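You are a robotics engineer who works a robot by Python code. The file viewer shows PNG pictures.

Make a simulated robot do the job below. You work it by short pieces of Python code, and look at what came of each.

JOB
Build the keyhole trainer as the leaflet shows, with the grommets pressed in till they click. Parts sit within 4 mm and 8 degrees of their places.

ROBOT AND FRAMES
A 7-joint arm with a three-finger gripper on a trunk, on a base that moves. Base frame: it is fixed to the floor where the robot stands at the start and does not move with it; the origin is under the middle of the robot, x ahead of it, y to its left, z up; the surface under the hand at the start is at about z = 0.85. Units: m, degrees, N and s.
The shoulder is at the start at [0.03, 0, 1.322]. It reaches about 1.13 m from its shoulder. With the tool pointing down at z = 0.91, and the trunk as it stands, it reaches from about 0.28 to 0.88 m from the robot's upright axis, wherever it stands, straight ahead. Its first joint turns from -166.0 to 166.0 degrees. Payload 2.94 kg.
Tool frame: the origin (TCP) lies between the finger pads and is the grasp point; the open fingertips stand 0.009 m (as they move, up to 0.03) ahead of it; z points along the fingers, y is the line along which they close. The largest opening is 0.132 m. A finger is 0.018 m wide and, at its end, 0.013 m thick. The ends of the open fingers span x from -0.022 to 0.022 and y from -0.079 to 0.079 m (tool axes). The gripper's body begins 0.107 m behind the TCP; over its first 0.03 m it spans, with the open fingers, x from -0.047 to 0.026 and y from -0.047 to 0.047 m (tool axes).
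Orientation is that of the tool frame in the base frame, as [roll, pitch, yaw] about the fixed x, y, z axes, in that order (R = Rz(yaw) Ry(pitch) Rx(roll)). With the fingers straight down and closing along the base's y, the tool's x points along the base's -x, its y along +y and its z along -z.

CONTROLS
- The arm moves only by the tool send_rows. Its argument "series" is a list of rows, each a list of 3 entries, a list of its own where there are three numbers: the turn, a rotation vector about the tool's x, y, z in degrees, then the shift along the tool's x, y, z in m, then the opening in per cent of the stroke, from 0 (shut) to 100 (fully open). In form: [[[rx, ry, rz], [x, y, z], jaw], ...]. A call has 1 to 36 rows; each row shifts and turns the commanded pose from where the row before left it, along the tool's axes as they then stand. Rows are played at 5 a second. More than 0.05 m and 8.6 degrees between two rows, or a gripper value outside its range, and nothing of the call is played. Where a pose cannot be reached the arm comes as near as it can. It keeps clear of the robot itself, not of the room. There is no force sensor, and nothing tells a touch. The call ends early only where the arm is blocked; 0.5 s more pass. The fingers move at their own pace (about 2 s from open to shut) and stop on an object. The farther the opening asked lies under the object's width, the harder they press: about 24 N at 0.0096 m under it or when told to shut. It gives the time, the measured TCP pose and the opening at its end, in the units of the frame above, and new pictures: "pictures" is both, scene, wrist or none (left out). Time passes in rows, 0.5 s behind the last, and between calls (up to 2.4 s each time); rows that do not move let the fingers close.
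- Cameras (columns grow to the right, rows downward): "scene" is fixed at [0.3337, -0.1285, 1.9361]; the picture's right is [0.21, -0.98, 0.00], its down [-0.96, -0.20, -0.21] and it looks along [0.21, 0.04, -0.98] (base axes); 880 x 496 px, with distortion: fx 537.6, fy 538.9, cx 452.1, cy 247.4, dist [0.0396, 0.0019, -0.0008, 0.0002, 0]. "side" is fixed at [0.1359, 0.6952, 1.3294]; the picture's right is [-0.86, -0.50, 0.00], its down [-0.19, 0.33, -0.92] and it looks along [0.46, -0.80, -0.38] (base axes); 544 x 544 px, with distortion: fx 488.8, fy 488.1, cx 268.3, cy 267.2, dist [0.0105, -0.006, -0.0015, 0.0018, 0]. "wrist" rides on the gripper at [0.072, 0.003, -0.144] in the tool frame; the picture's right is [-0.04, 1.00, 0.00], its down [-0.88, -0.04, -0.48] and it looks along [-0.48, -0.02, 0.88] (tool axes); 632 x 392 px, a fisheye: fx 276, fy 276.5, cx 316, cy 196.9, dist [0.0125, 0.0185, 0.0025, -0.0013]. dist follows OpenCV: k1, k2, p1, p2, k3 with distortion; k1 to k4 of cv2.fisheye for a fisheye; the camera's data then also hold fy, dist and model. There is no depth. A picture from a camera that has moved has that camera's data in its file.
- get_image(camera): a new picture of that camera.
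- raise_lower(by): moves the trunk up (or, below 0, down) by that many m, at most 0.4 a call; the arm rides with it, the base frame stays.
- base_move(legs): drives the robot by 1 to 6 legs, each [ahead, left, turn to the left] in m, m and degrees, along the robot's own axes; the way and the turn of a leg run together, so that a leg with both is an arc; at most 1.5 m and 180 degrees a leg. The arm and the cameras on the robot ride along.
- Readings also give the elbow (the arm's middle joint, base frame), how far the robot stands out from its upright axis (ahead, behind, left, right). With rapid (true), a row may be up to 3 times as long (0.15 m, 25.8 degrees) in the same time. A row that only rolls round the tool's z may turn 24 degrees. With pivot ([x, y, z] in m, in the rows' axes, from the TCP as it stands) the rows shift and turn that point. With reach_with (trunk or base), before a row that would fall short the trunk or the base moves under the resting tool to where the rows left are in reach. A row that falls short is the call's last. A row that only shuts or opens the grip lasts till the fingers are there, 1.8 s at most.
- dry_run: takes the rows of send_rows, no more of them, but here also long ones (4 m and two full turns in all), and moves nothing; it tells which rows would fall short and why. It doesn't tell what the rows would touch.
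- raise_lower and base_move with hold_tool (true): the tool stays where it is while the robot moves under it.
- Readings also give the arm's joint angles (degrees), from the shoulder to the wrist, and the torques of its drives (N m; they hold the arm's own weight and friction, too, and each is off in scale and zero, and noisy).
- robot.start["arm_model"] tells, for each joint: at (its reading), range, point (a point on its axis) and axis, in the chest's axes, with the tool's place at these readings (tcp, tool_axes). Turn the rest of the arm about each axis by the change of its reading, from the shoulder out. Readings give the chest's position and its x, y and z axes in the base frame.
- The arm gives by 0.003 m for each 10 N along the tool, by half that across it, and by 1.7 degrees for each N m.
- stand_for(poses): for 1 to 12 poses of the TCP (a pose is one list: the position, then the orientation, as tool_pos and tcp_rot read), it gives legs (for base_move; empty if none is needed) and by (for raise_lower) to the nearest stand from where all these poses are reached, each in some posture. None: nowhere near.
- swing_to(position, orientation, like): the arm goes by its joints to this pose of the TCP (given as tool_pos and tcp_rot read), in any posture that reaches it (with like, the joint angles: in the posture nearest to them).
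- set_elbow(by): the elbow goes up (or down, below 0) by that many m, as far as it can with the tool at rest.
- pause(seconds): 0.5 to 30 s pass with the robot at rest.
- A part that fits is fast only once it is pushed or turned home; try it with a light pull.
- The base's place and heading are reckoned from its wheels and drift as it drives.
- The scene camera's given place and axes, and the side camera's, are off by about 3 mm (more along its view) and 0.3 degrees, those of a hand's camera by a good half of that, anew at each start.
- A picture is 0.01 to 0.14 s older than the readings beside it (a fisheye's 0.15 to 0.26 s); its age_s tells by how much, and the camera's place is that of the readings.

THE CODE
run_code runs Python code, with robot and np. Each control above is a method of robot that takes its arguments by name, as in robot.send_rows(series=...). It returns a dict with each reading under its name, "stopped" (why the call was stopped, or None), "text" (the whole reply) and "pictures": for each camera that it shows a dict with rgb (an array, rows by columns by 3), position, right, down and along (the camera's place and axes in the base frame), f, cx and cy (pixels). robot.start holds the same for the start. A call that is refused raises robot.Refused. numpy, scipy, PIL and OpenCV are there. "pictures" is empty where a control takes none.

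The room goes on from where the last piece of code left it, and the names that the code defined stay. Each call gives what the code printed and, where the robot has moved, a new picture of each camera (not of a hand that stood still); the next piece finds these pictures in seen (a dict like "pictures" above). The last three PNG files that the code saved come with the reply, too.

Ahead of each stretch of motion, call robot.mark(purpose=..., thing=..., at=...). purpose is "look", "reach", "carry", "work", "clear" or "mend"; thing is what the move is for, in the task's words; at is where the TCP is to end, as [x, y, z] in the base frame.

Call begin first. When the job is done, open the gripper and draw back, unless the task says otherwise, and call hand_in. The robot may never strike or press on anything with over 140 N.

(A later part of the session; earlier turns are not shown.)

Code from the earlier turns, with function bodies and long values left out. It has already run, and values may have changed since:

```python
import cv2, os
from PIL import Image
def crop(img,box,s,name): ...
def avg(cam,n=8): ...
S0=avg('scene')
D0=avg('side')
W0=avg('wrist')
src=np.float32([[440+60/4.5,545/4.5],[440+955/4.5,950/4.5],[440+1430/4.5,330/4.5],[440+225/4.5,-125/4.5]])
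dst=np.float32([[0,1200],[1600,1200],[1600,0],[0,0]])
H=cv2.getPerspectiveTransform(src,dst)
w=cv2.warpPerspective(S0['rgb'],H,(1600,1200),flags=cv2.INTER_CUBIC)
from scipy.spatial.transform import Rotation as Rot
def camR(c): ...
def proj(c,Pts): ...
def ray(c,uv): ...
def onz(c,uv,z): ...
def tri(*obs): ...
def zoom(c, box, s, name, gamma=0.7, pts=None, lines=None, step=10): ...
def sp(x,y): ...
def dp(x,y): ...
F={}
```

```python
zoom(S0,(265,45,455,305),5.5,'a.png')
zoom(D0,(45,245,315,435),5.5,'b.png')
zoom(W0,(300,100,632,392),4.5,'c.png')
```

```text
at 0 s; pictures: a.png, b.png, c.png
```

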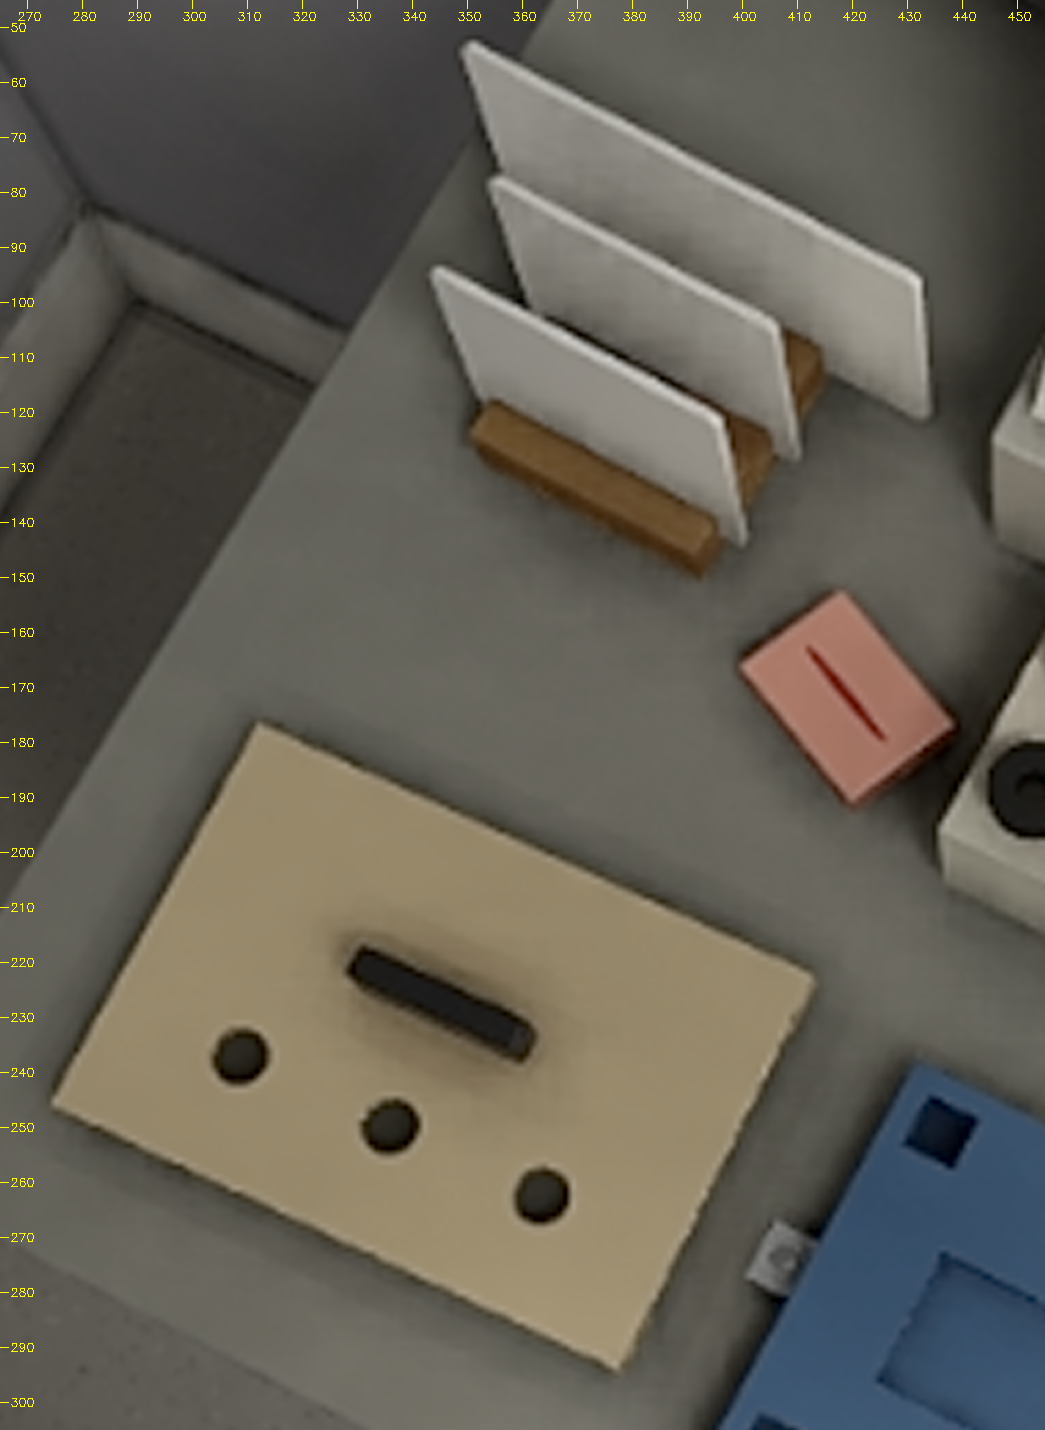

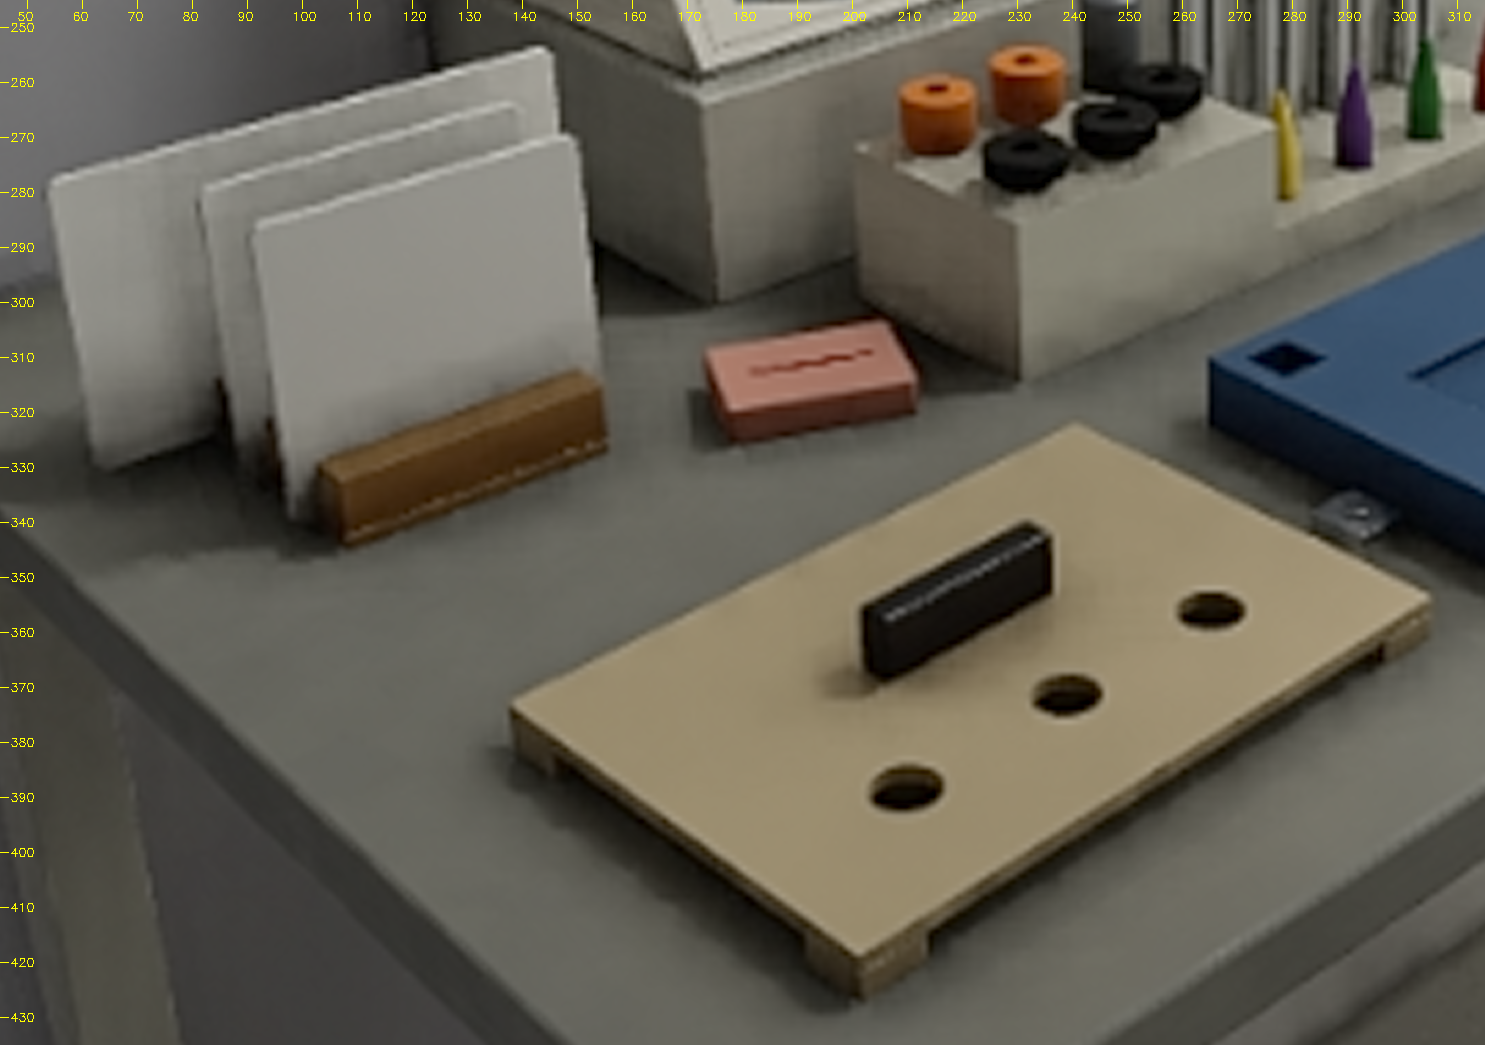

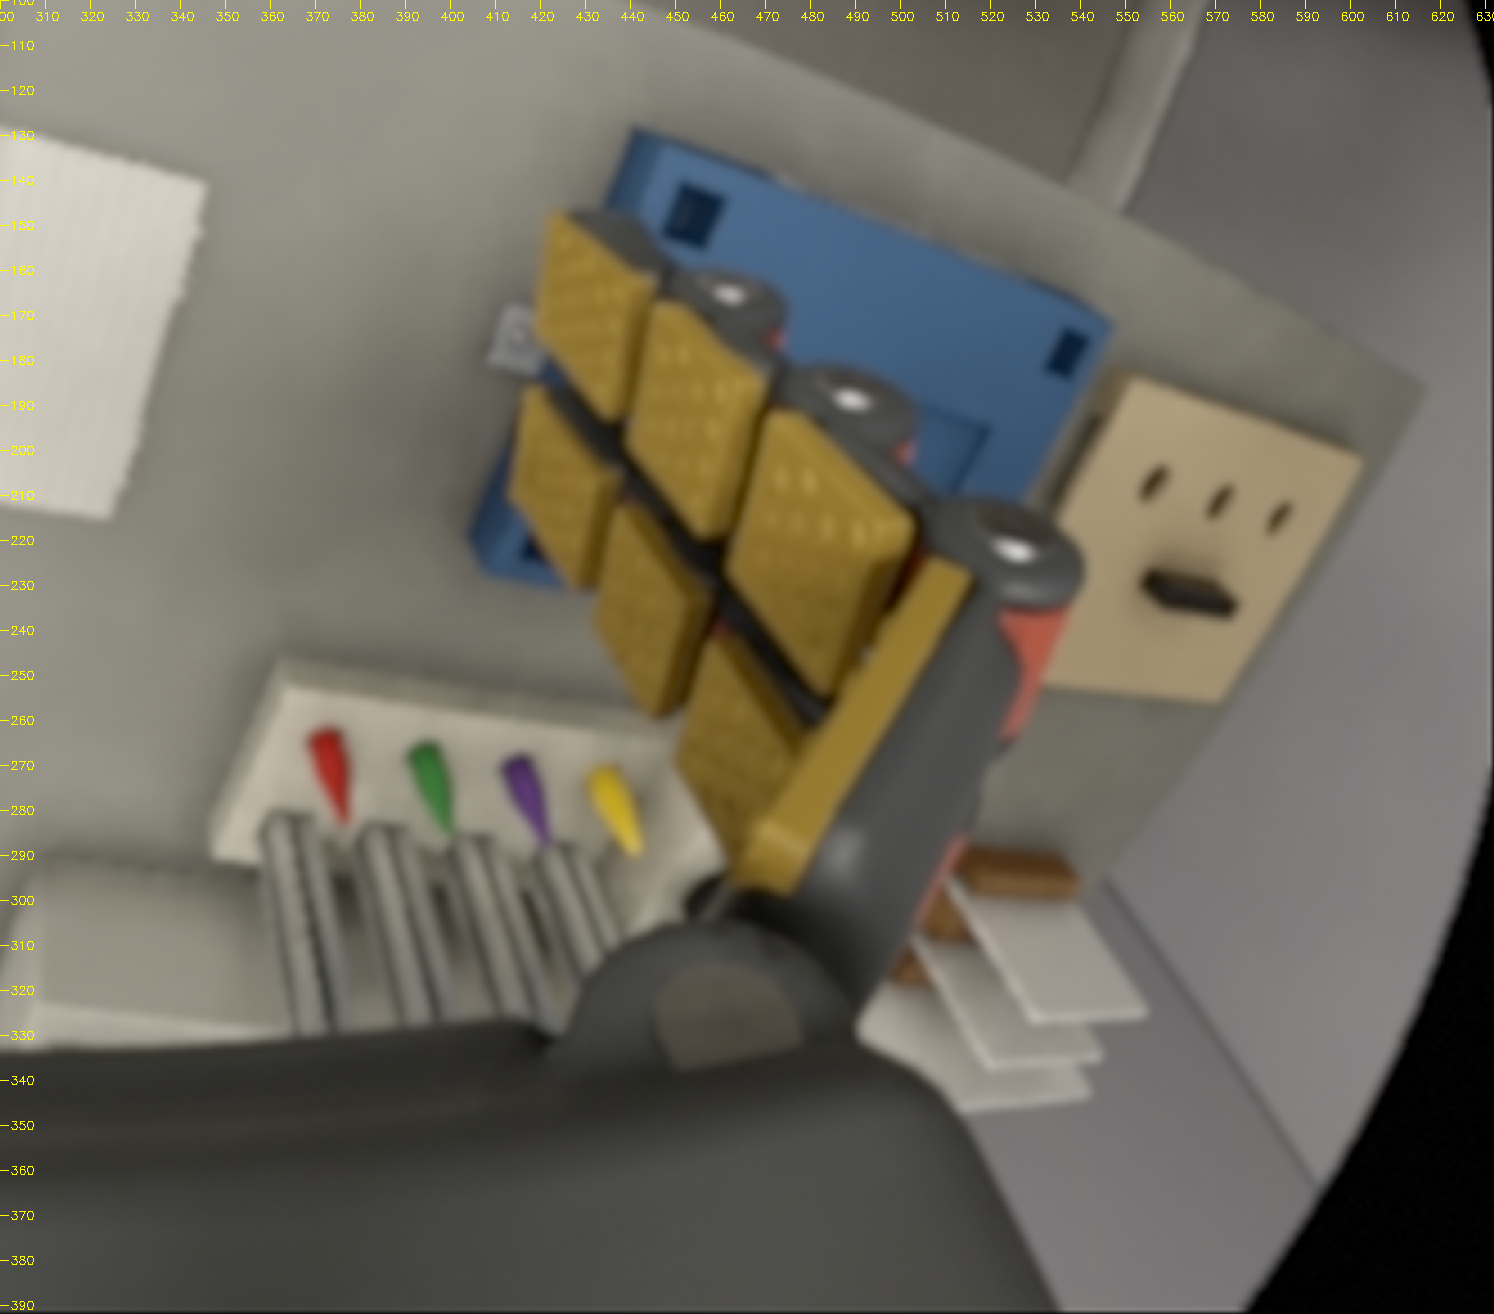

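```python
def s2(x,y): return np.array([425+x/8,140+y/8])
def d2(x,y): return np.array([165+x/8,205+y/8])
def s3(x,y): return np.array([265+x/5.5,45+y/5.5])
def d3(x,y): return np.array([45+x/5.5,245+y/5.5])
F['t1']=(s2(321,190),d2(403,448))
F['t2']=(s2(486,270),d2(533,406))
F['scope']=(s2(663,326),d2(654,311))
F['g1']=(s2(224,383),d2(532,528))
F['g2']=(s2(388,464),d2(661,486))
F['g3']=(s2(563,484),d2(731,432))
F['p1']=(s2(851,371),d2(773,165))
F['p2']=(s2(1028,459),d2(885,130))
F['p3']=(s2(1206,545),d2(990,100))
F['p4']=(s2(1389,634),d2(1090,68))
F['Ytip']=(s2(714,650),d2(903,452))
F['Ptip']=(s2(881,732),d2(1010,415))
F['Gtip']=(s2(1049,814),d2(1113,374))
F['Rtip']=(s2(1217,897),d2(1213,340))
F['boxFL']=(s2(84,447),d2(520,642))
F['boxFR']=(s2(581,692),d2(893,505))
F['boxBL']=(s2(272,105),d2(283,535))
F['trayFR']=(s2(1231,1063),d2(1318,477))
F['padA']=(s3(843,589),d2(66,834))
F['padB']=(s3(956,725),d2(328,785))
F['padC']=(s3(852,806),d2(376,872))
F['padD']=(s3(738,666),d2(103,922))
F['lBL']=(s3(258,721),d3(509,708))
F['lBR']=(s3(817,981),d3(1075,421))
F['lFR']=(s3(619,1371),d3(1432,598))
F['lFL']=(s3(51,1103),d3(861,958))
F['lh1']=(s3(240,1056),d3(907,788))
F['lh2']=(s3(390,1126),d3(1067,695))
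F['lh3']=(s3(541,1196),d3(1211,610))
F['hanL']=(s3(354,957),d3(871,612))
F['hanR']=(s3(521,1036),d3(1040,526))
F['w1L']=(s3(432,268),d3(252,227))
F['w1R']=(s3(722,414),d3(576,135))
F['w2L']=(s3(490,178),d3(199,190))
F['w2R']=(s3(779,322),d3(519,102))
F['w3L']=(s3(464,42),d3(49,180))
F['w3R']=(s3(922,275),d3(549,46))
X0={}
for k,(a,b) in F.items():
    X0[k],e=tri((S0,a),(D0,b)); print(k,X0[k],e)
```

```text
sBL [ 0.5444 -0.0512  0.883 ] [array([-0.21, -1.16]), array([1.17, 0.29])]
sBR [ 0.492  -0.2441  0.8825] [array([-0.18, -1.41]), array([1.24, 0.23])]
sFL [ 0.4196 -0.0165  0.8832] [array([-0.16, -1.53]), array([1.67, 0.33])]
sFR [ 0.3671 -0.2098  0.883 ] [array([-0.1 , -1.67]), array([1.57, 0.2 ])]
hBL [ 0.4705 -0.1572  0.8827] [array([-0.19, -1.57]), array([1.49, 0.28])]
hBR [ 0.46   -0.1957  0.8828] [array([-0.17, -1.53]), array([1.42, 0.25])]
hFL [ 0.4299 -0.1459  0.8828] [array([-0.16, -1.61]), array([1.56, 0.27])]
hFR [ 0.4194 -0.1849  0.8824] [array([-0.16, -1.77]), array([1.67, 0.26])]
cBL [ 0.569  -0.0372  0.883 ] [array([-0.16, -0.81]), array([0.82, 0.22])]
cBR [ 0.5054 -0.2675  0.8831] [array([-0.18, -1.39]), array([1.2 , 0.22])]
cFL [0.4065 0.008  0.8826] [array([-0.15, -1.58]), array([1.77, 0.35])]
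cFR [ 0.3429 -0.223   0.8819] [array([-0.09, -1.87]), array([1.76, 0.2 ])]
rBL [ 0.5016 -0.0605  0.8831] [array([-0.18, -1.14]), array([1.16, 0.27])]
rBR [ 0.4826 -0.1304  0.8829] [array([-0.18, -1.34]), array([1.3 , 0.26])]
rFR [ 0.433  -0.1171  0.8825] [array([-0.18, -1.76]), array([1.75, 0.32])]
rFL [ 0.4521 -0.0473  0.8828] [array([-0.2 , -1.66]), array([1.73, 0.36])]
t1 [ 0.7119 -0.0746  0.9448] [array([-0.22, -0.81]), array([0.73, 0.25])]
t2 [ 0.7002 -0.118   0.9444] [array([-0.2 , -0.78]), array([0.68, 0.22])]
scope [ 0.6893 -0.1621  0.96  ] [array([-0.18, -0.77]), array([0.64, 0.2 ])]
g1 [ 0.6616 -0.061   0.9376] [array([-0.24, -0.94]), array([0.87, 0.28])]
g2 [ 0.6501 -0.1041  0.9363] [array([-0.21, -0.92]), array([0.83, 0.25])]
g3 [ 0.6542 -0.1465  0.9362] [array([-0.24, -1.07]), array([0.93, 0.27])]
p1 [ 0.676  -0.2051  0.9925] [array([-0.22, -1.  ]), array([0.79, 0.24])]
p2 [ 0.6637 -0.2482  0.993 ] [array([-0.25, -1.22]), array([0.95, 0.27])]
p3 [ 0.6522 -0.2911  0.9925] [array([-0.26, -1.31]), array([0.99, 0.26])]
p4 [ 0.6404 -0.3346  0.993 ] [array([-0.3 , -1.63]), array([1.21, 0.29])]
Ytip [ 0.6253 -0.1908  0.9208] [array([-0.21, -1.05]), array([0.9 , 0.24])]
Ptip [ 0.6141 -0.2343  0.9193] [array([-0.22, -1.21]), array([1.01, 0.25])]
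Gtip [ 0.6024 -0.2774  0.9199] [array([-0.23, -1.33]), array([1.09, 0.25])]
Rtip [ 0.5904 -0.3205  0.9191] [array([-0.2 , -1.22]), array([0.97, 0.21])]
boxFL [ 0.6439 -0.0294  0.9221] [array([-0.29, -1.11]), array([1.08, 0.34])]
boxFR [ 0.6101 -0.1607  0.9185] [array([-0.34, -1.69]), array([1.49, 0.39])]
boxBL [ 0.7402 -0.057   0.9204] [array([-0.16, -0.55]), array([0.5 , 0.18])]
trayFR [ 0.5613 -0.339   0.8738] [array([-0.22, -1.45]), array([1.17, 0.23])]
padA [0.745  0.0309 0.8694] [array([-0.14, -0.45]), array([0.46, 0.16])]
padB [ 0.7012 -0.0225  0.8708] [array([-0.28, -1.01]), array([0.99, 0.32])]
padC [0.6622 0.0093 0.8704] [array([-0.31, -1.14]), array([1.17, 0.37])]
padD [0.7061 0.0631 0.8702] [array([-0.13, -0.41]), array([0.43, 0.15])]
lBL [0.646  0.2347 0.8716] [array([-0.04, -0.1 ]), array([0.13, 0.04])]
lBR [0.5943 0.0077 0.8713] [array([-0.42, -1.81]), array([1.9 , 0.54])]
lFR [0.4376 0.0453 0.8708] [array([-0.22, -1.7 ]), array([1.95, 0.44])]
lFL [0.4889 0.2709 0.8731] [array([-0.2 , -0.74]), array([1.07, 0.31])]
lh1 [0.5205 0.2083 0.8729] [array([-0.24, -0.9 ]), array([1.18, 0.34])]
lh2 [0.5068 0.1481 0.8723] [array([-0.24, -1.09]), array([1.35, 0.37])]
lh3 [0.4932 0.0878 0.8721] [array([-0.24, -1.26]), array([1.47, 0.38])]
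hanL [0.5605 0.1702 0.8957] [array([-0.24, -0.83]), array([1.02, 0.31])]
hanR [0.5451 0.1043 0.8949] [array([-0.26, -1.08]), array([1.25, 0.36])]
w1L [0.792  0.1835 0.9711] [array([-0.02, -0.03]), array([0.04, 0.02])]
w1R [0.7603 0.0712 0.9688] [array([0.05, 0.13]), array([-0.13, -0.05])]
w2L [0.83   0.1719 0.9708] [array([-0.03, -0.07]), array([0.08, 0.03])]
w2R [0.7982 0.0593 0.969 ] [array([0.05, 0.13]), array([-0.12, -0.05])]
w3L [0.8782 0.1927 0.9719] [array([0.15, 0.31]), array([-0.34, -0.15])]
w3R [0.8263 0.0138 0.9696] [array([-0.03, -0.09]), array([0.08, 0.03])]
at 0 s; pictures: none, as the robot has not moved
```

```python
def poseof(r): return np.array(r['tool_pos'],float),Rot.from_euler('xyz',r['tcp_rot'],degrees=True)
p0,R0=poseof(robot.start)
tp=np.array([[0,0,0],[0,0.066,0.009],[0,-0.066,0.009],[0.022,0.079,0.009],[-0.022,0.079,0.009],[0.009,-0.079,0.009],[-0.009,-0.079,0.009],[0,0,-0.107]])
W=p0+R0.apply(tp)
zoom(S0,(575,375,735,475),9,'a.png',pts=proj(S0,W))
zoom(D0,(410,60,530,200),8,'b.png',pts=proj(D0,W))
zoom(W0,(60,100,380,392),4,'c.png',pts=proj(W0,W))
```

```text
at 0 s; pictures: a.png, b.png, c.png
```

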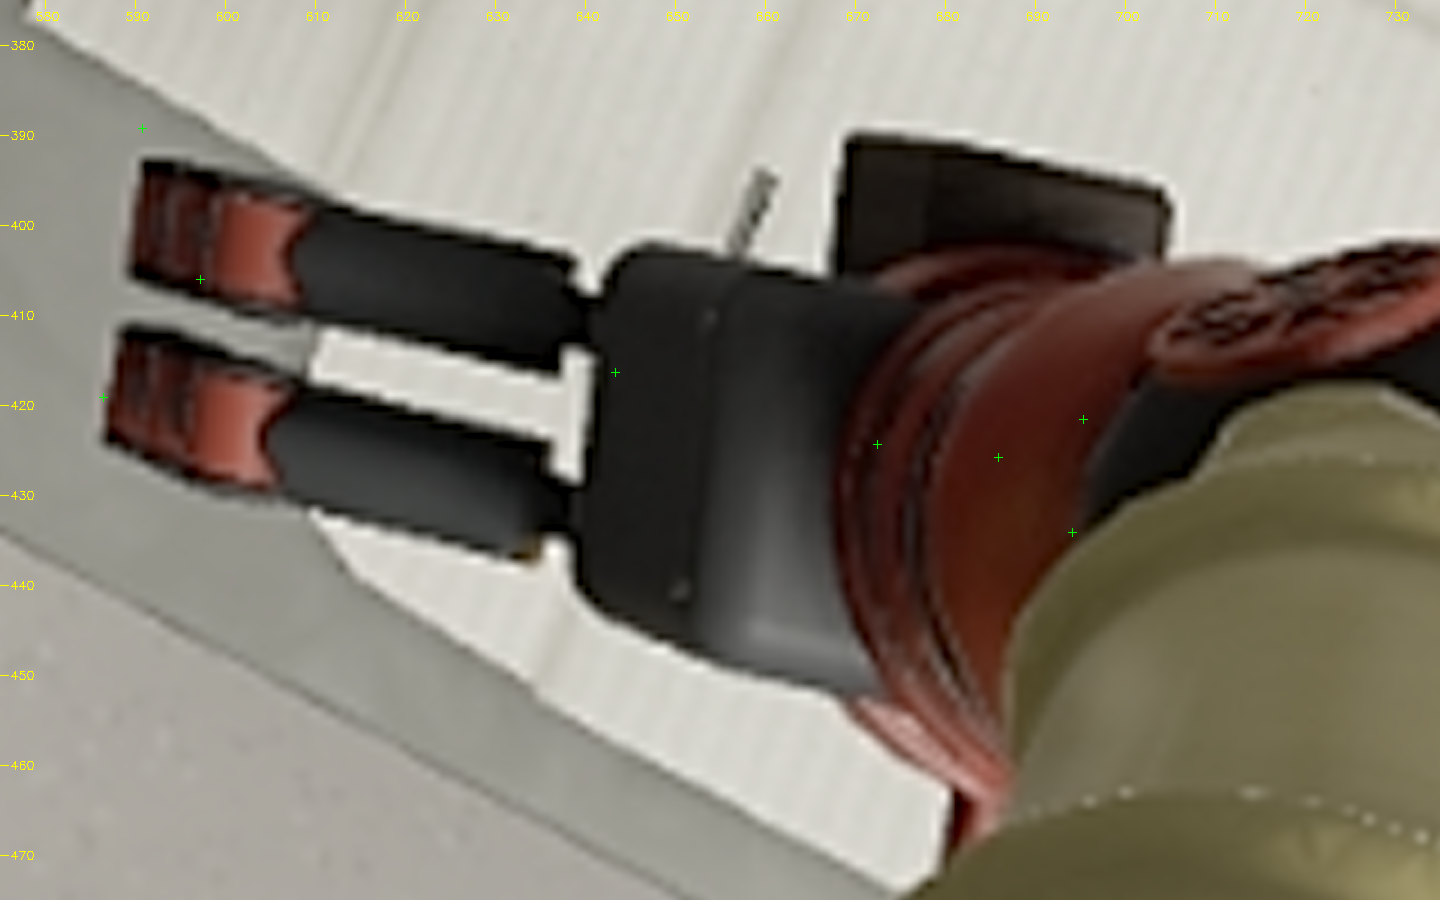

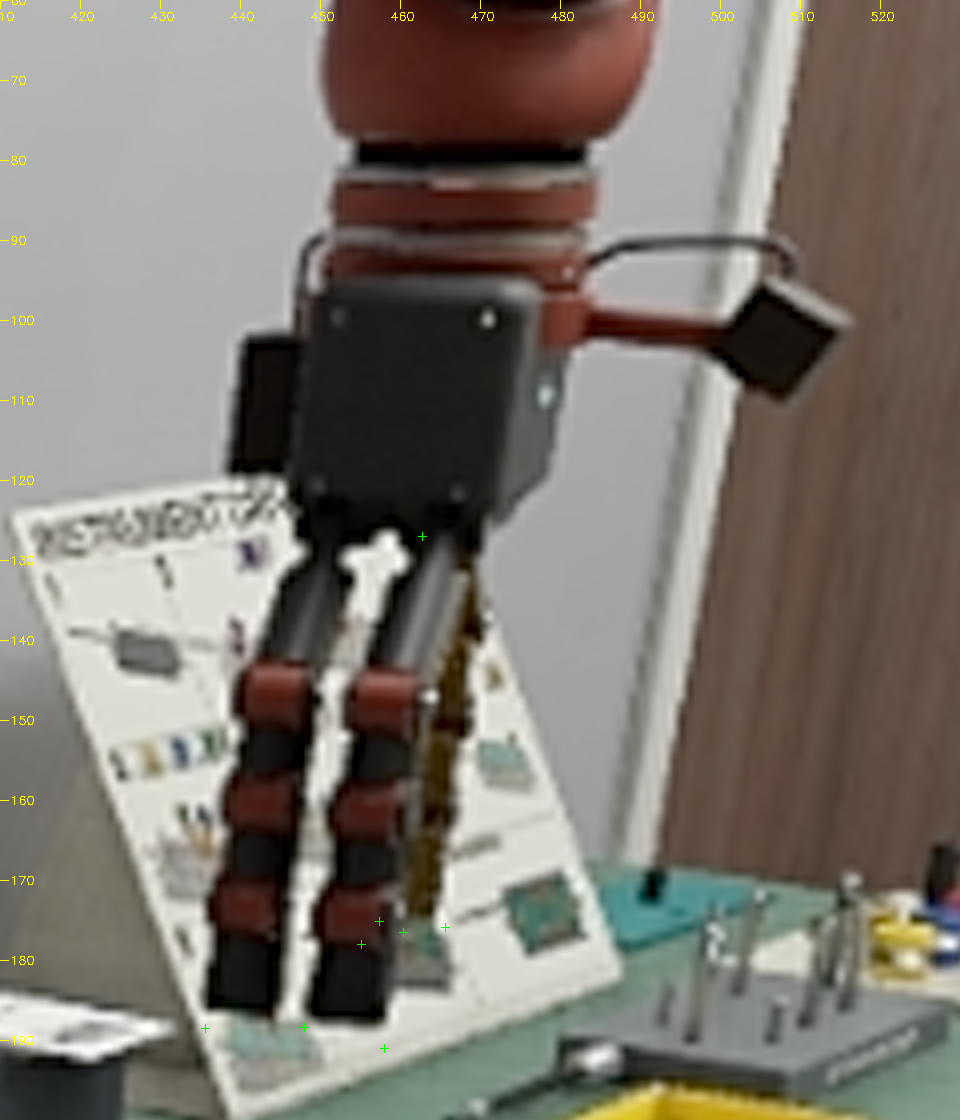

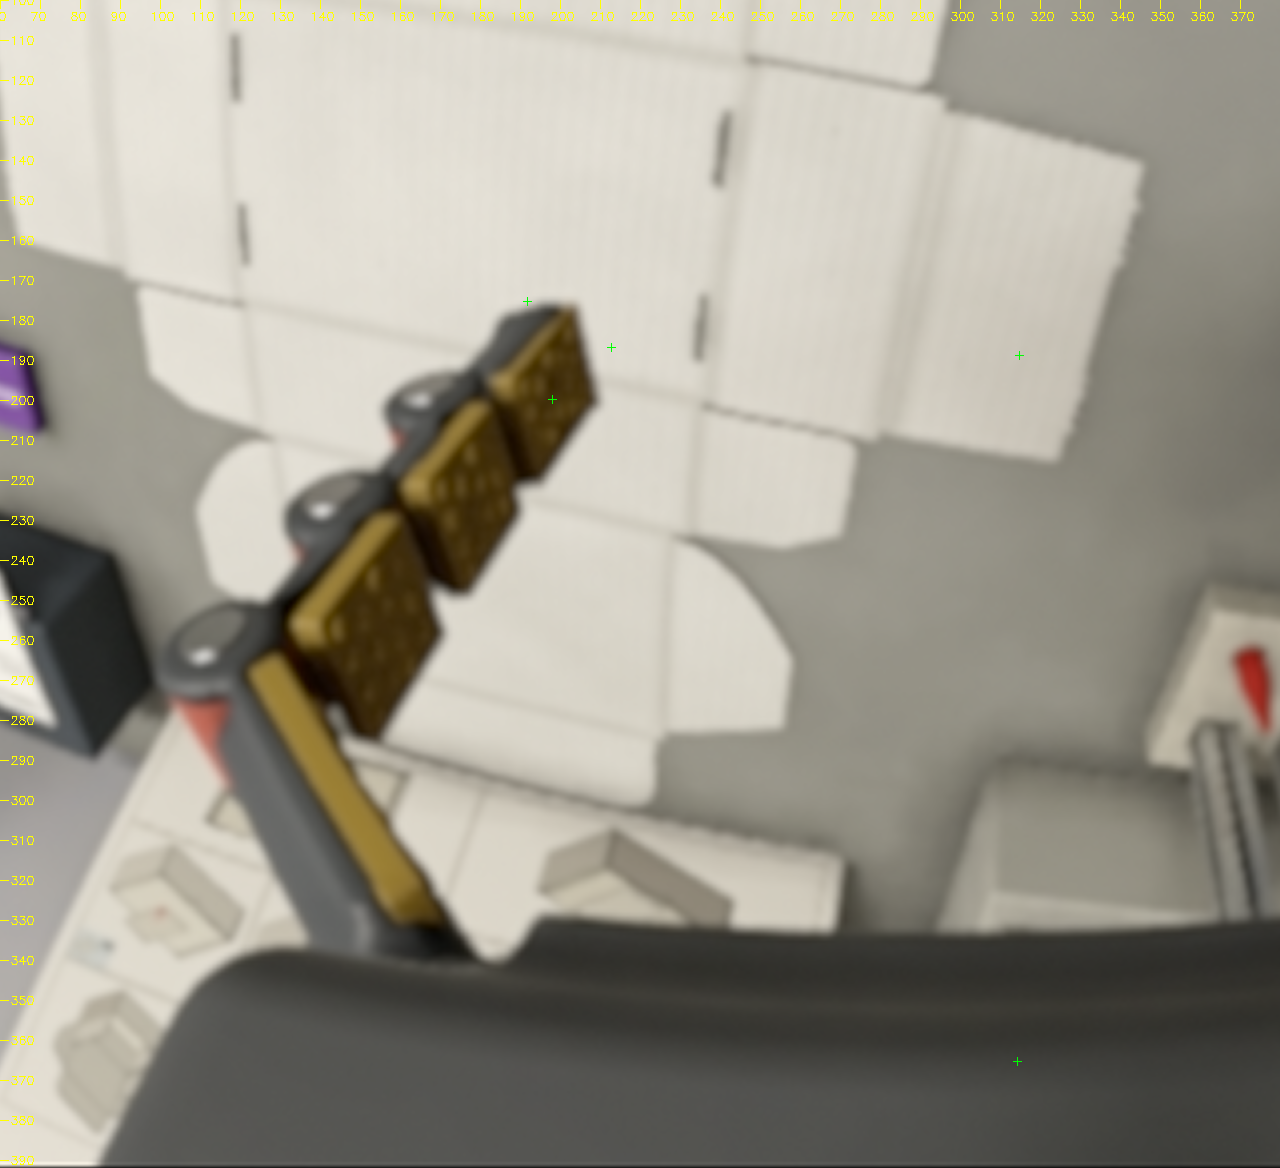

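```python
A,e=tri((S0,np.array([453.3,121.1])),(D0,np.array([172.5,257.8])));print('leaf BL',A,e)
B,e=tri((S0,np.array([757.8,73.3])),(D0,np.array([263.5,113.])));print('leaf TR',B,e)
al=np.radians(-15.3); vv=np.array([np.cos(al),np.sin(al),0]); uu=np.array([np.sin(al),-np.cos(al),0])
O=(X0['sBL']+X0['sBR']+X0['sFL']+X0['sFR'])/4
def uvz(X): return np.array([(X-O)@uu,(X-O)@vv,X[2]])
print(O,uvz(A),uvz(B))
for k in X0: print(k,uvz(X0[k])*1000)
r=robot.dry_run(series=[[[0,0,0],[0,0,0],100]]);print(r)
r=robot.dry_run(series=[[[0,0,-90],[-0.1,0,0],100],[[0,0,0],[0,0,-0.9],100]]);print(r)
def rpy(psi): return [180,0,180+psi]
print(robot.stand_for(poses=[[0.852,0.103,0.975]+rpy(74.7),[0.852,0.103,1.12]+rpy(74.7),[0.367,-0.21,1.0]+rpy(-15),[0.367,-0.21,1.06]+rpy(-15),[0.64,-0.335,1.06]+rpy(-15),[0.42,-0.185,0.92]+rpy(-15)]))
```

```text
leaf BL [ 0.7927 -0.0338  0.9495] [array([-0.37, -1.15]), array([1.04, 0.4 ])]
leaf TR [ 0.8352 -0.4808  1.206 ] [array([-0.15, -0.83]), array([0.43, 0.16])]
[ 0.4558 -0.1304  0.8829] [-0.1821  0.2995  0.9495] [0.2379 0.4585 1.206 ]
sBL [-99.7825  64.5389 883.0193]
sBR [100.0776  64.973  882.4976]
sFL [-100.2904  -64.8955  883.2006]
sFR [ 99.9952 -64.6164 882.9906]
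hBL [ 21.9395  21.3059 882.6615]
hBR [ 61.8526  21.3368 882.7613]
hFL [ 21.8071 -20.91   882.8276]
hFR [ 62.1877 -20.656  882.4283]
cBL [-119.7721   84.6182  883.0004]
cBR [119.1492  84.0524 883.1328]
cFL [-120.4896  -84.0759  882.6223]
cFR [119.1101 -84.4596 881.9495]
rBL [-79.4751  25.7211 883.094 ]
rBR [ -7.0172  25.8573 882.9225]
rFR [ -6.8449 -25.4465 882.5463]
rFL [-79.2279 -25.4402 882.8087]
t1 [-121.3876  232.3499  944.7898]
t2 [-76.4626 232.4438 944.4418]
scope [-30.9812 233.5804 960.0174]
g1 [-121.2574  180.2293  937.6336]
g2 [-76.6446 180.4961 936.3064]
g3 [-36.8457 195.6108 936.1613]
p1 [ 13.9626 232.1235 992.5062]
p2 [ 58.7232 231.6572 993.0351]
p3 [103.2211 231.8691 992.5385]
p4 [148.2202 231.9511 992.9506]
Ytip [ 13.5609 179.4363 920.7699]
Ptip [ 58.4308 180.1001 919.306 ]
Gtip [103.12   180.1799 919.9391]
Rtip [147.8526 180.0475 919.1127]
boxFL [-147.018   154.769   922.1373]
boxFR [-11.5248 156.838  918.4956]
boxBL [-145.8342  254.9515  920.404 ]
trayFR [173.4    156.8083 873.8076]
padA [-231.9322  236.3799  869.4266]
padB [-168.8372  208.2334  870.7808]
padC [-189.2057  162.2456  870.4214]
padD [-252.6868  190.3563  870.2358]
lBL [-402.3683   87.1637  871.5949]
lBR [-169.7446   97.171   871.267 ]
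lFR [-164.6942  -63.853   870.7852]
lFL [-395.7648  -73.9283  873.0579]
lh1 [-343.7225  -26.9263  872.9391]
lh2 [-282.0888  -24.2551  872.3117]
lh3 [-220.3588  -21.4866  872.1412]
hanL [-317.606    21.7131  895.7102]
hanR [-249.931    24.1901  894.8615]
w1L [-391.474   241.4385  971.1231]
w1R [-274.786   240.5037  968.7624]
w2L [-390.3251  281.2397  970.8494]
w2R [-273.2882  280.2663  969.0349]
w3L [-423.1047  322.2158  971.9414]
w3R [-236.8072  319.3532  969.6375]
{'stopped': None, 'text': 'every row is in reach', 'every row is in reach': '', 'pictures': {}}
{'stopped': None, 'text': 'would fall short: row 2 (row 2: joint 6 at its end (1 is at the shoulder); short by 0.337 m and 0.0 degrees; no clear posture reaches the last pose from here; with reach_with the robot looks for a place from which the rows are in reach)', 'would fall short': 'row 2 (row 2: joint 6 at its end (1 is at the shoulder); short by 0.337 m and 0.0 degrees; no clear posture reaches the last pose from here; with reach_with the robot looks for a place from which the rows are in reach)', 'pictures': {}}
{'stopped': None, 'text': 'legs: [[0.15, 0.0, 0.0]]\nby: 0.0', 'legs': [[0.15, 0.0, 0.0]], 'by': 0.0, 'pictures': {}}
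at 0 s; pictures: scene, wrist, side
```

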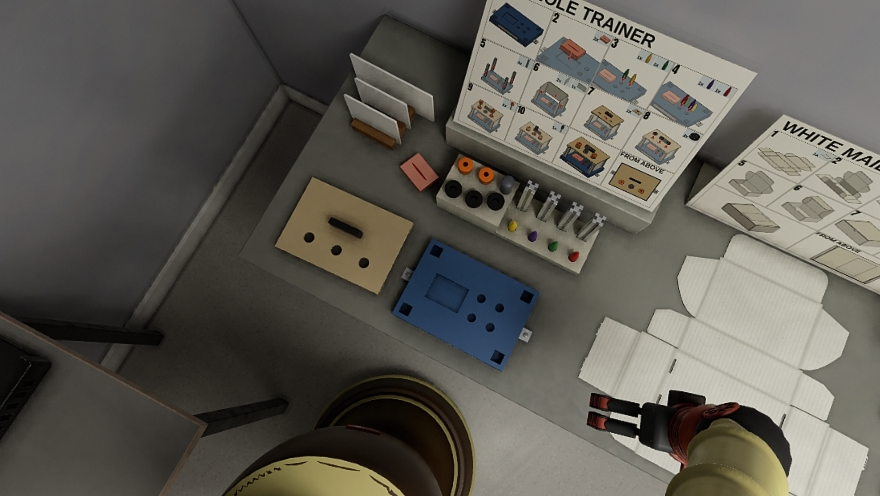

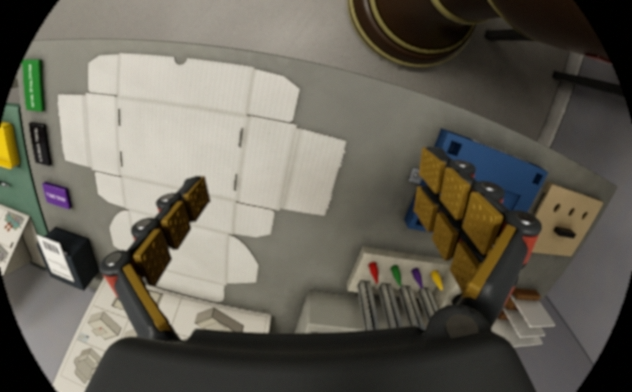

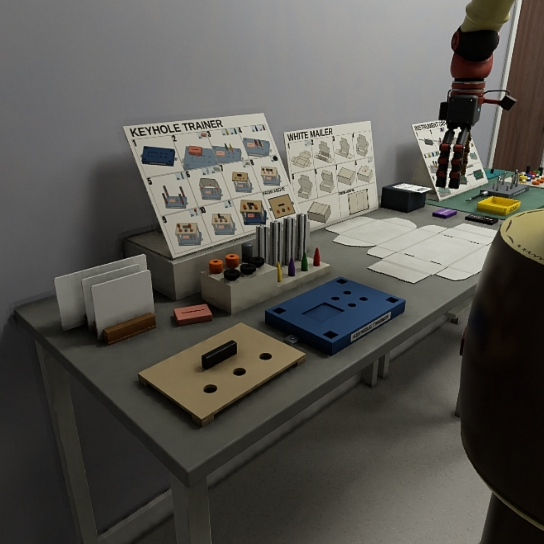

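```python
RD=Rot.from_euler('xyz',[180,0,180],degrees=True)
def Rpsi(psi): return Rot.from_euler('z',psi,degrees=True)*RD
CMD={'p':p0.copy(),'R':Rpsi(0),'jaw':100.}
def torows(poses,start=None):
    p,R=(CMD['p'],CMD['R']) if start is None else start
    rows=[]
    for q,Q,j in poses:
        rows.append([[float(x) for x in (R.inv()*Q).as_rotvec(degrees=True)],[float(x) for x in R.inv().apply(q-p)],float(j)])
        p,R=q,Q
    return rows
def dry(*ps):
    poses=[]
    for x,y,z,psi in ps: poses.append((np.array([x,y,z]),Rpsi(psi),50))
    return robot.dry_run(series=torows(poses))['text']
for nm,ps in {'pad':[(0.5,-0.2,1.05,0),(0.5,-0.2,1.05,50),(0.704,0.02,0.95,50),(0.704,0.02,0.88,50)],
 'w1':[(0.5,-0.2,1.1,0),(0.5,-0.2,1.1,74),(0.776,0.127,1.1,74),(0.776,0.127,0.97,74)],
 'w2':[(0.5,-0.2,1.1,0),(0.5,-0.2,1.1,74),(0.814,0.116,1.1,74),(0.814,0.116,0.97,74)],
 'w3':[(0.5,-0.2,1.1,0),(0.5,-0.2,1.1,74),(0.852,0.103,1.0,74),(0.852,0.103,0.96,74),(0.852,0.103,1.05,74),(0.852,0.103,1.1,74),(0.852,0.103,1.15,74)],
 'near':[(0.367,-0.21,1.1,0),(0.367,-0.21,1.1,-15),(0.367,-0.21,0.98,-15),(0.367,-0.21,1.15,-15),(0.42,-0.016,1.15,-15)],
 'p4':[(0.64,-0.335,1.1,0),(0.64,-0.335,1.1,-15),(0.64,-0.335,0.98,-15)]}.items():
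    print(nm,dry(*ps))
```

```text
pad every row is in reach
w1 every row is in reach
w2 every row is in reach
w3 every row is in reach
near every row is in reach
p4 every row is in reach
at 0 s; pictures: scene, wrist, side
```

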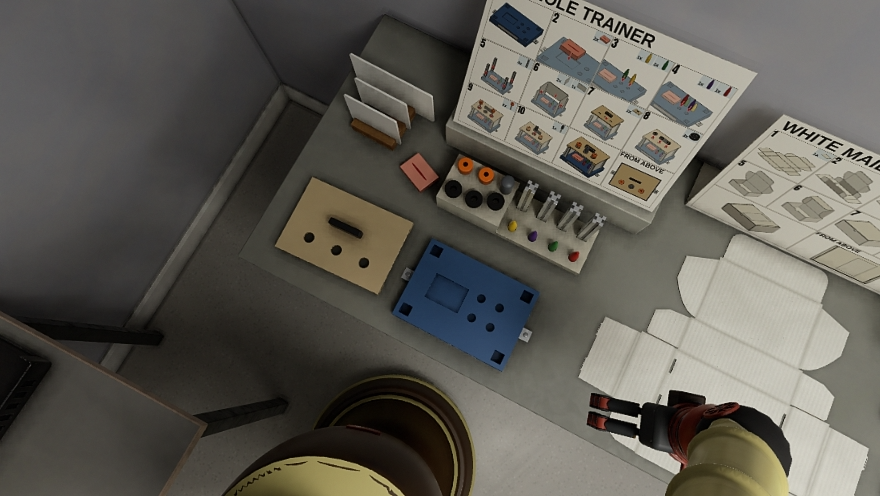

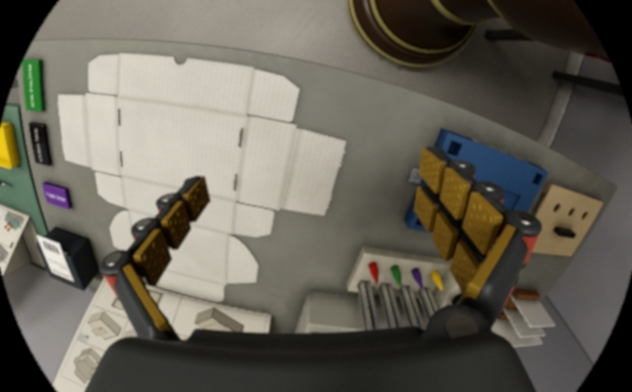

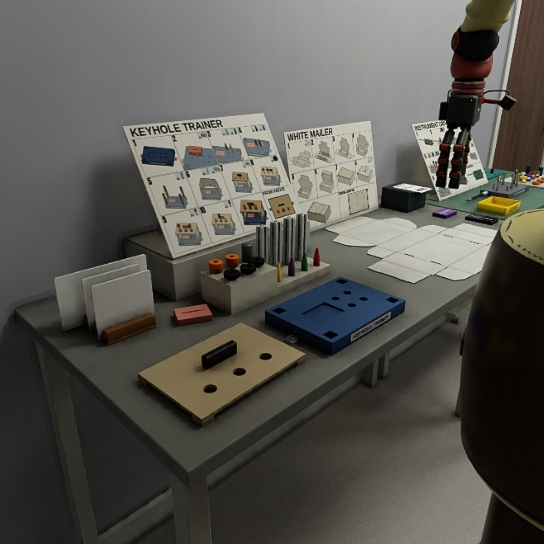

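```python
CMD={'p':p0.copy(),'a':np.array([0.,0.,0.]),'jaw':100.}
def Ra(a): return Rot.from_rotvec([a[1],a[2],0],degrees=True)*Rpsi(a[0])
CMD['R']=Ra(CMD['a'])
def wp(p=None,psi=None,jaw=None,r=0.03,v=0.2,tilt=None): return dict(p=p,psi=psi,jaw=jaw,r=r,v=v,tilt=tilt)
def plan(wps,start=None,acc=0.35,wmax=38.):
    st=start or CMD
    S=[np.r_[st['p'],st['a'],st['jaw']]];rs=[0];vs=[]
    for w in wps:
        s=S[-1].copy()
        if w['p'] is not None: s[:3]=w['p']
        if w['psi'] is not None: s[3]=w['psi']
        if w['tilt'] is not None: s[4:6]=w['tilt']
        if w['jaw'] is not None: s[6]=w['jaw']
        S.append(s);rs.append(w['r']);vs.append(w['v'])
    rs[-1]=0;n=len(S)-1
    L=[max(np.linalg.norm(S[i+1][:3]-S[i][:3]),1e-5) for i in range(n)]
    for i in range(1,n): rs[i]=min(rs[i],L[i-1]*(0.5 if i>1 else 0.95),L[i]*(0.5 if i<n-1 else 0.95))
    Q=[];V=[]
    for i in range(n):
        a=rs[i]/L[i];b=1-rs[i+1]/L[i]
        for t in np.linspace(a,b,60,endpoint=False): Q.append(S[i]+t*(S[i+1]-S[i]));V.append(vs[i])
        if i<n-1 and rs[i+1]>0:
            A=S[i]+b*(S[i+1]-S[i]);C=S[i+1]+rs[i+1]/L[i+1]*(S[i+2]-S[i+1])
            for t in np.linspace(0,1,40,endpoint=False):
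                Q.append((1-t)**2*A+2*t*(1-t)*S[i+1]+t*t*C);V.append(vs[i]*(1-t)+vs[i+1]*t)
    Q.append(S[-1]);V.append(vs[-1]);Q=np.array(Q);V=np.array(V)
    dq=np.diff(Q,axis=0)
    ds=np.maximum(np.linalg.norm(dq[:,:3],axis=1),np.linalg.norm(dq[:,3:6],axis=1)/wmax*V[1:])+1e-9
    v=V.copy();v[0]=0.005;v[-1]=0.005
    for i in range(1,len(v)): v[i]=min(v[i],np.sqrt(v[i-1]**2+2*acc*ds[i-1]))
    for i in range(len(v)-2,-1,-1): v[i]=min(v[i],np.sqrt(v[i+1]**2+2*acc*ds[i]))
    T=np.r_[0,np.cumsum(ds/(0.5*(v[1:]+v[:-1])))]
    N=max(1,int(np.ceil(T[-1]/0.2)))
    ts=np.linspace(0,T[-1],N+1)[1:]
    return np.array([np.interp(ts,T,Q[:,k]) for k in range(7)]).T
def asposes(Q): return [(q[:3].copy(),Ra(q[3:6]),float(np.clip(q[6],0,100))) for q in Q]
def stof(q): return {'p':q[:3].copy(),'a':q[3:6].copy(),'jaw':q[6],'R':Ra(q[3:6])}
LOG=[];LAST={'r':robot.start}
def report(r):
    p,R=poseof(r)
    print('t',r['t'],'pos',p,'err mm',np.round((p-CMD['p'])*1000,1),'roterr',np.round((R*CMD['R'].inv()).as_rotvec(degrees=True),2),'w',r['gripper_width'],'stop',r['stopped'])
    print('   q',r['joint angles'],'tau',r['joint torques'],'chest',r['chest position'])
def play(Q,check=True):
    Q=np.array(Q)
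    for i in range(0,len(Q),36):
        q=Q[i:i+36];rows=torows(asposes(q))
        if check:
            t=robot.dry_run(series=rows)['text']
            if 'every row' not in t: print('DRY',t);return None
        r=robot.send_rows(series=rows)
        CMD.update(stof(q[-1]));LAST['r']=r;LOG.append((q[-1].copy(),r))
        report(r)
        if r['stopped']: print(r['text']);return r
    return r
def go(*wps,**k): return play(plan(list(wps),**k))
VIEWS=[]
def snap(name,nw=12,nf=4):
    out={}
    for cam,n in (('wrist',nw),('scene',nf),('side',nf)):
        ims=[]
        for i in range(n):
            p=robot.get_image(camera=cam)['pictures'][cam];ims.append(p['rgb'].astype(np.float32))
        q=dict(p);q['f32']=np.mean(ims,0);q['rgb']=np.clip(q['f32']+0.5,0,255).astype(np.uint8);out[cam]=q
    out['name']=name;out['r']={k:v for k,v in LAST['r'].items() if k!='pictures'};out['cmd']=dict(CMD)
    VIEWS.append(out);return out
VIEWS.append({'name':'start','wrist':W0,'scene':S0,'side':D0,'r':{k:v for k,v in robot.start.items() if k!='pictures'},'cmd':dict(CMD)})
robot.mark(purpose='reach',thing='pink suture pad',at=[0.704,0.02,0.885])
Q=plan([wp([0.475,-0.19,1.04],psi=15,jaw=85)]);print(len(Q))
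r=play(Q);print(r['text'])
V=snap('overbase')
zoom(V['wrist'],(0,0,632,392),2.5,'a.png',step=20,pts=proj(V['wrist'],np.array(list(X0.values()))))
```

```text
10
t 2.9 pos [ 0.4755 -0.1886  1.0407] err mm [0.5 1.4 0.7] roterr [-0.  -0.   0.3] w 0.1157 stop None
   q [23.2, 13.1, 35.6, 103.1, 0.1, 27.9, -38.5] tau [-0.88, -23.35, -15.25, -8.08, 0.34, 0.33, 0.25] chest [0.0054, -0.0009, 1.3203]
t: 2.9
tool_pos: [0.4755, -0.1886, 1.0407]
tcp_rot: [-180.0, 0.0, -164.7]
gripper_width: 0.1157
joint angles: [23.2, 13.1, 35.6, 103.1, 0.1, 27.9, -38.5]
joint torques: [-0.88, -23.35, -15.25, -8.08, 0.34, 0.33, 0.25]
elbow: [0.2579, -0.0963, 1.6569]
joints allow a turn about the tool's z of: [210.0, -130.0]
trunk travel left (down, up): [-0.386, 0.154]
robot x, y, heading: [-0.0003, 0.0032, -0.3]
stands out: [0.539, 0.27, 0.27, 0.27]
chest position: [0.0054, -0.0009, 1.3203]
chest axes: [[1.0, 0.0001, -0.0041], [-0.0001, 1.0, 0.0006], [0.0041, -0.0006, 1.0]]
at 3 s; pictures: scene, wrist, side, a.png
```

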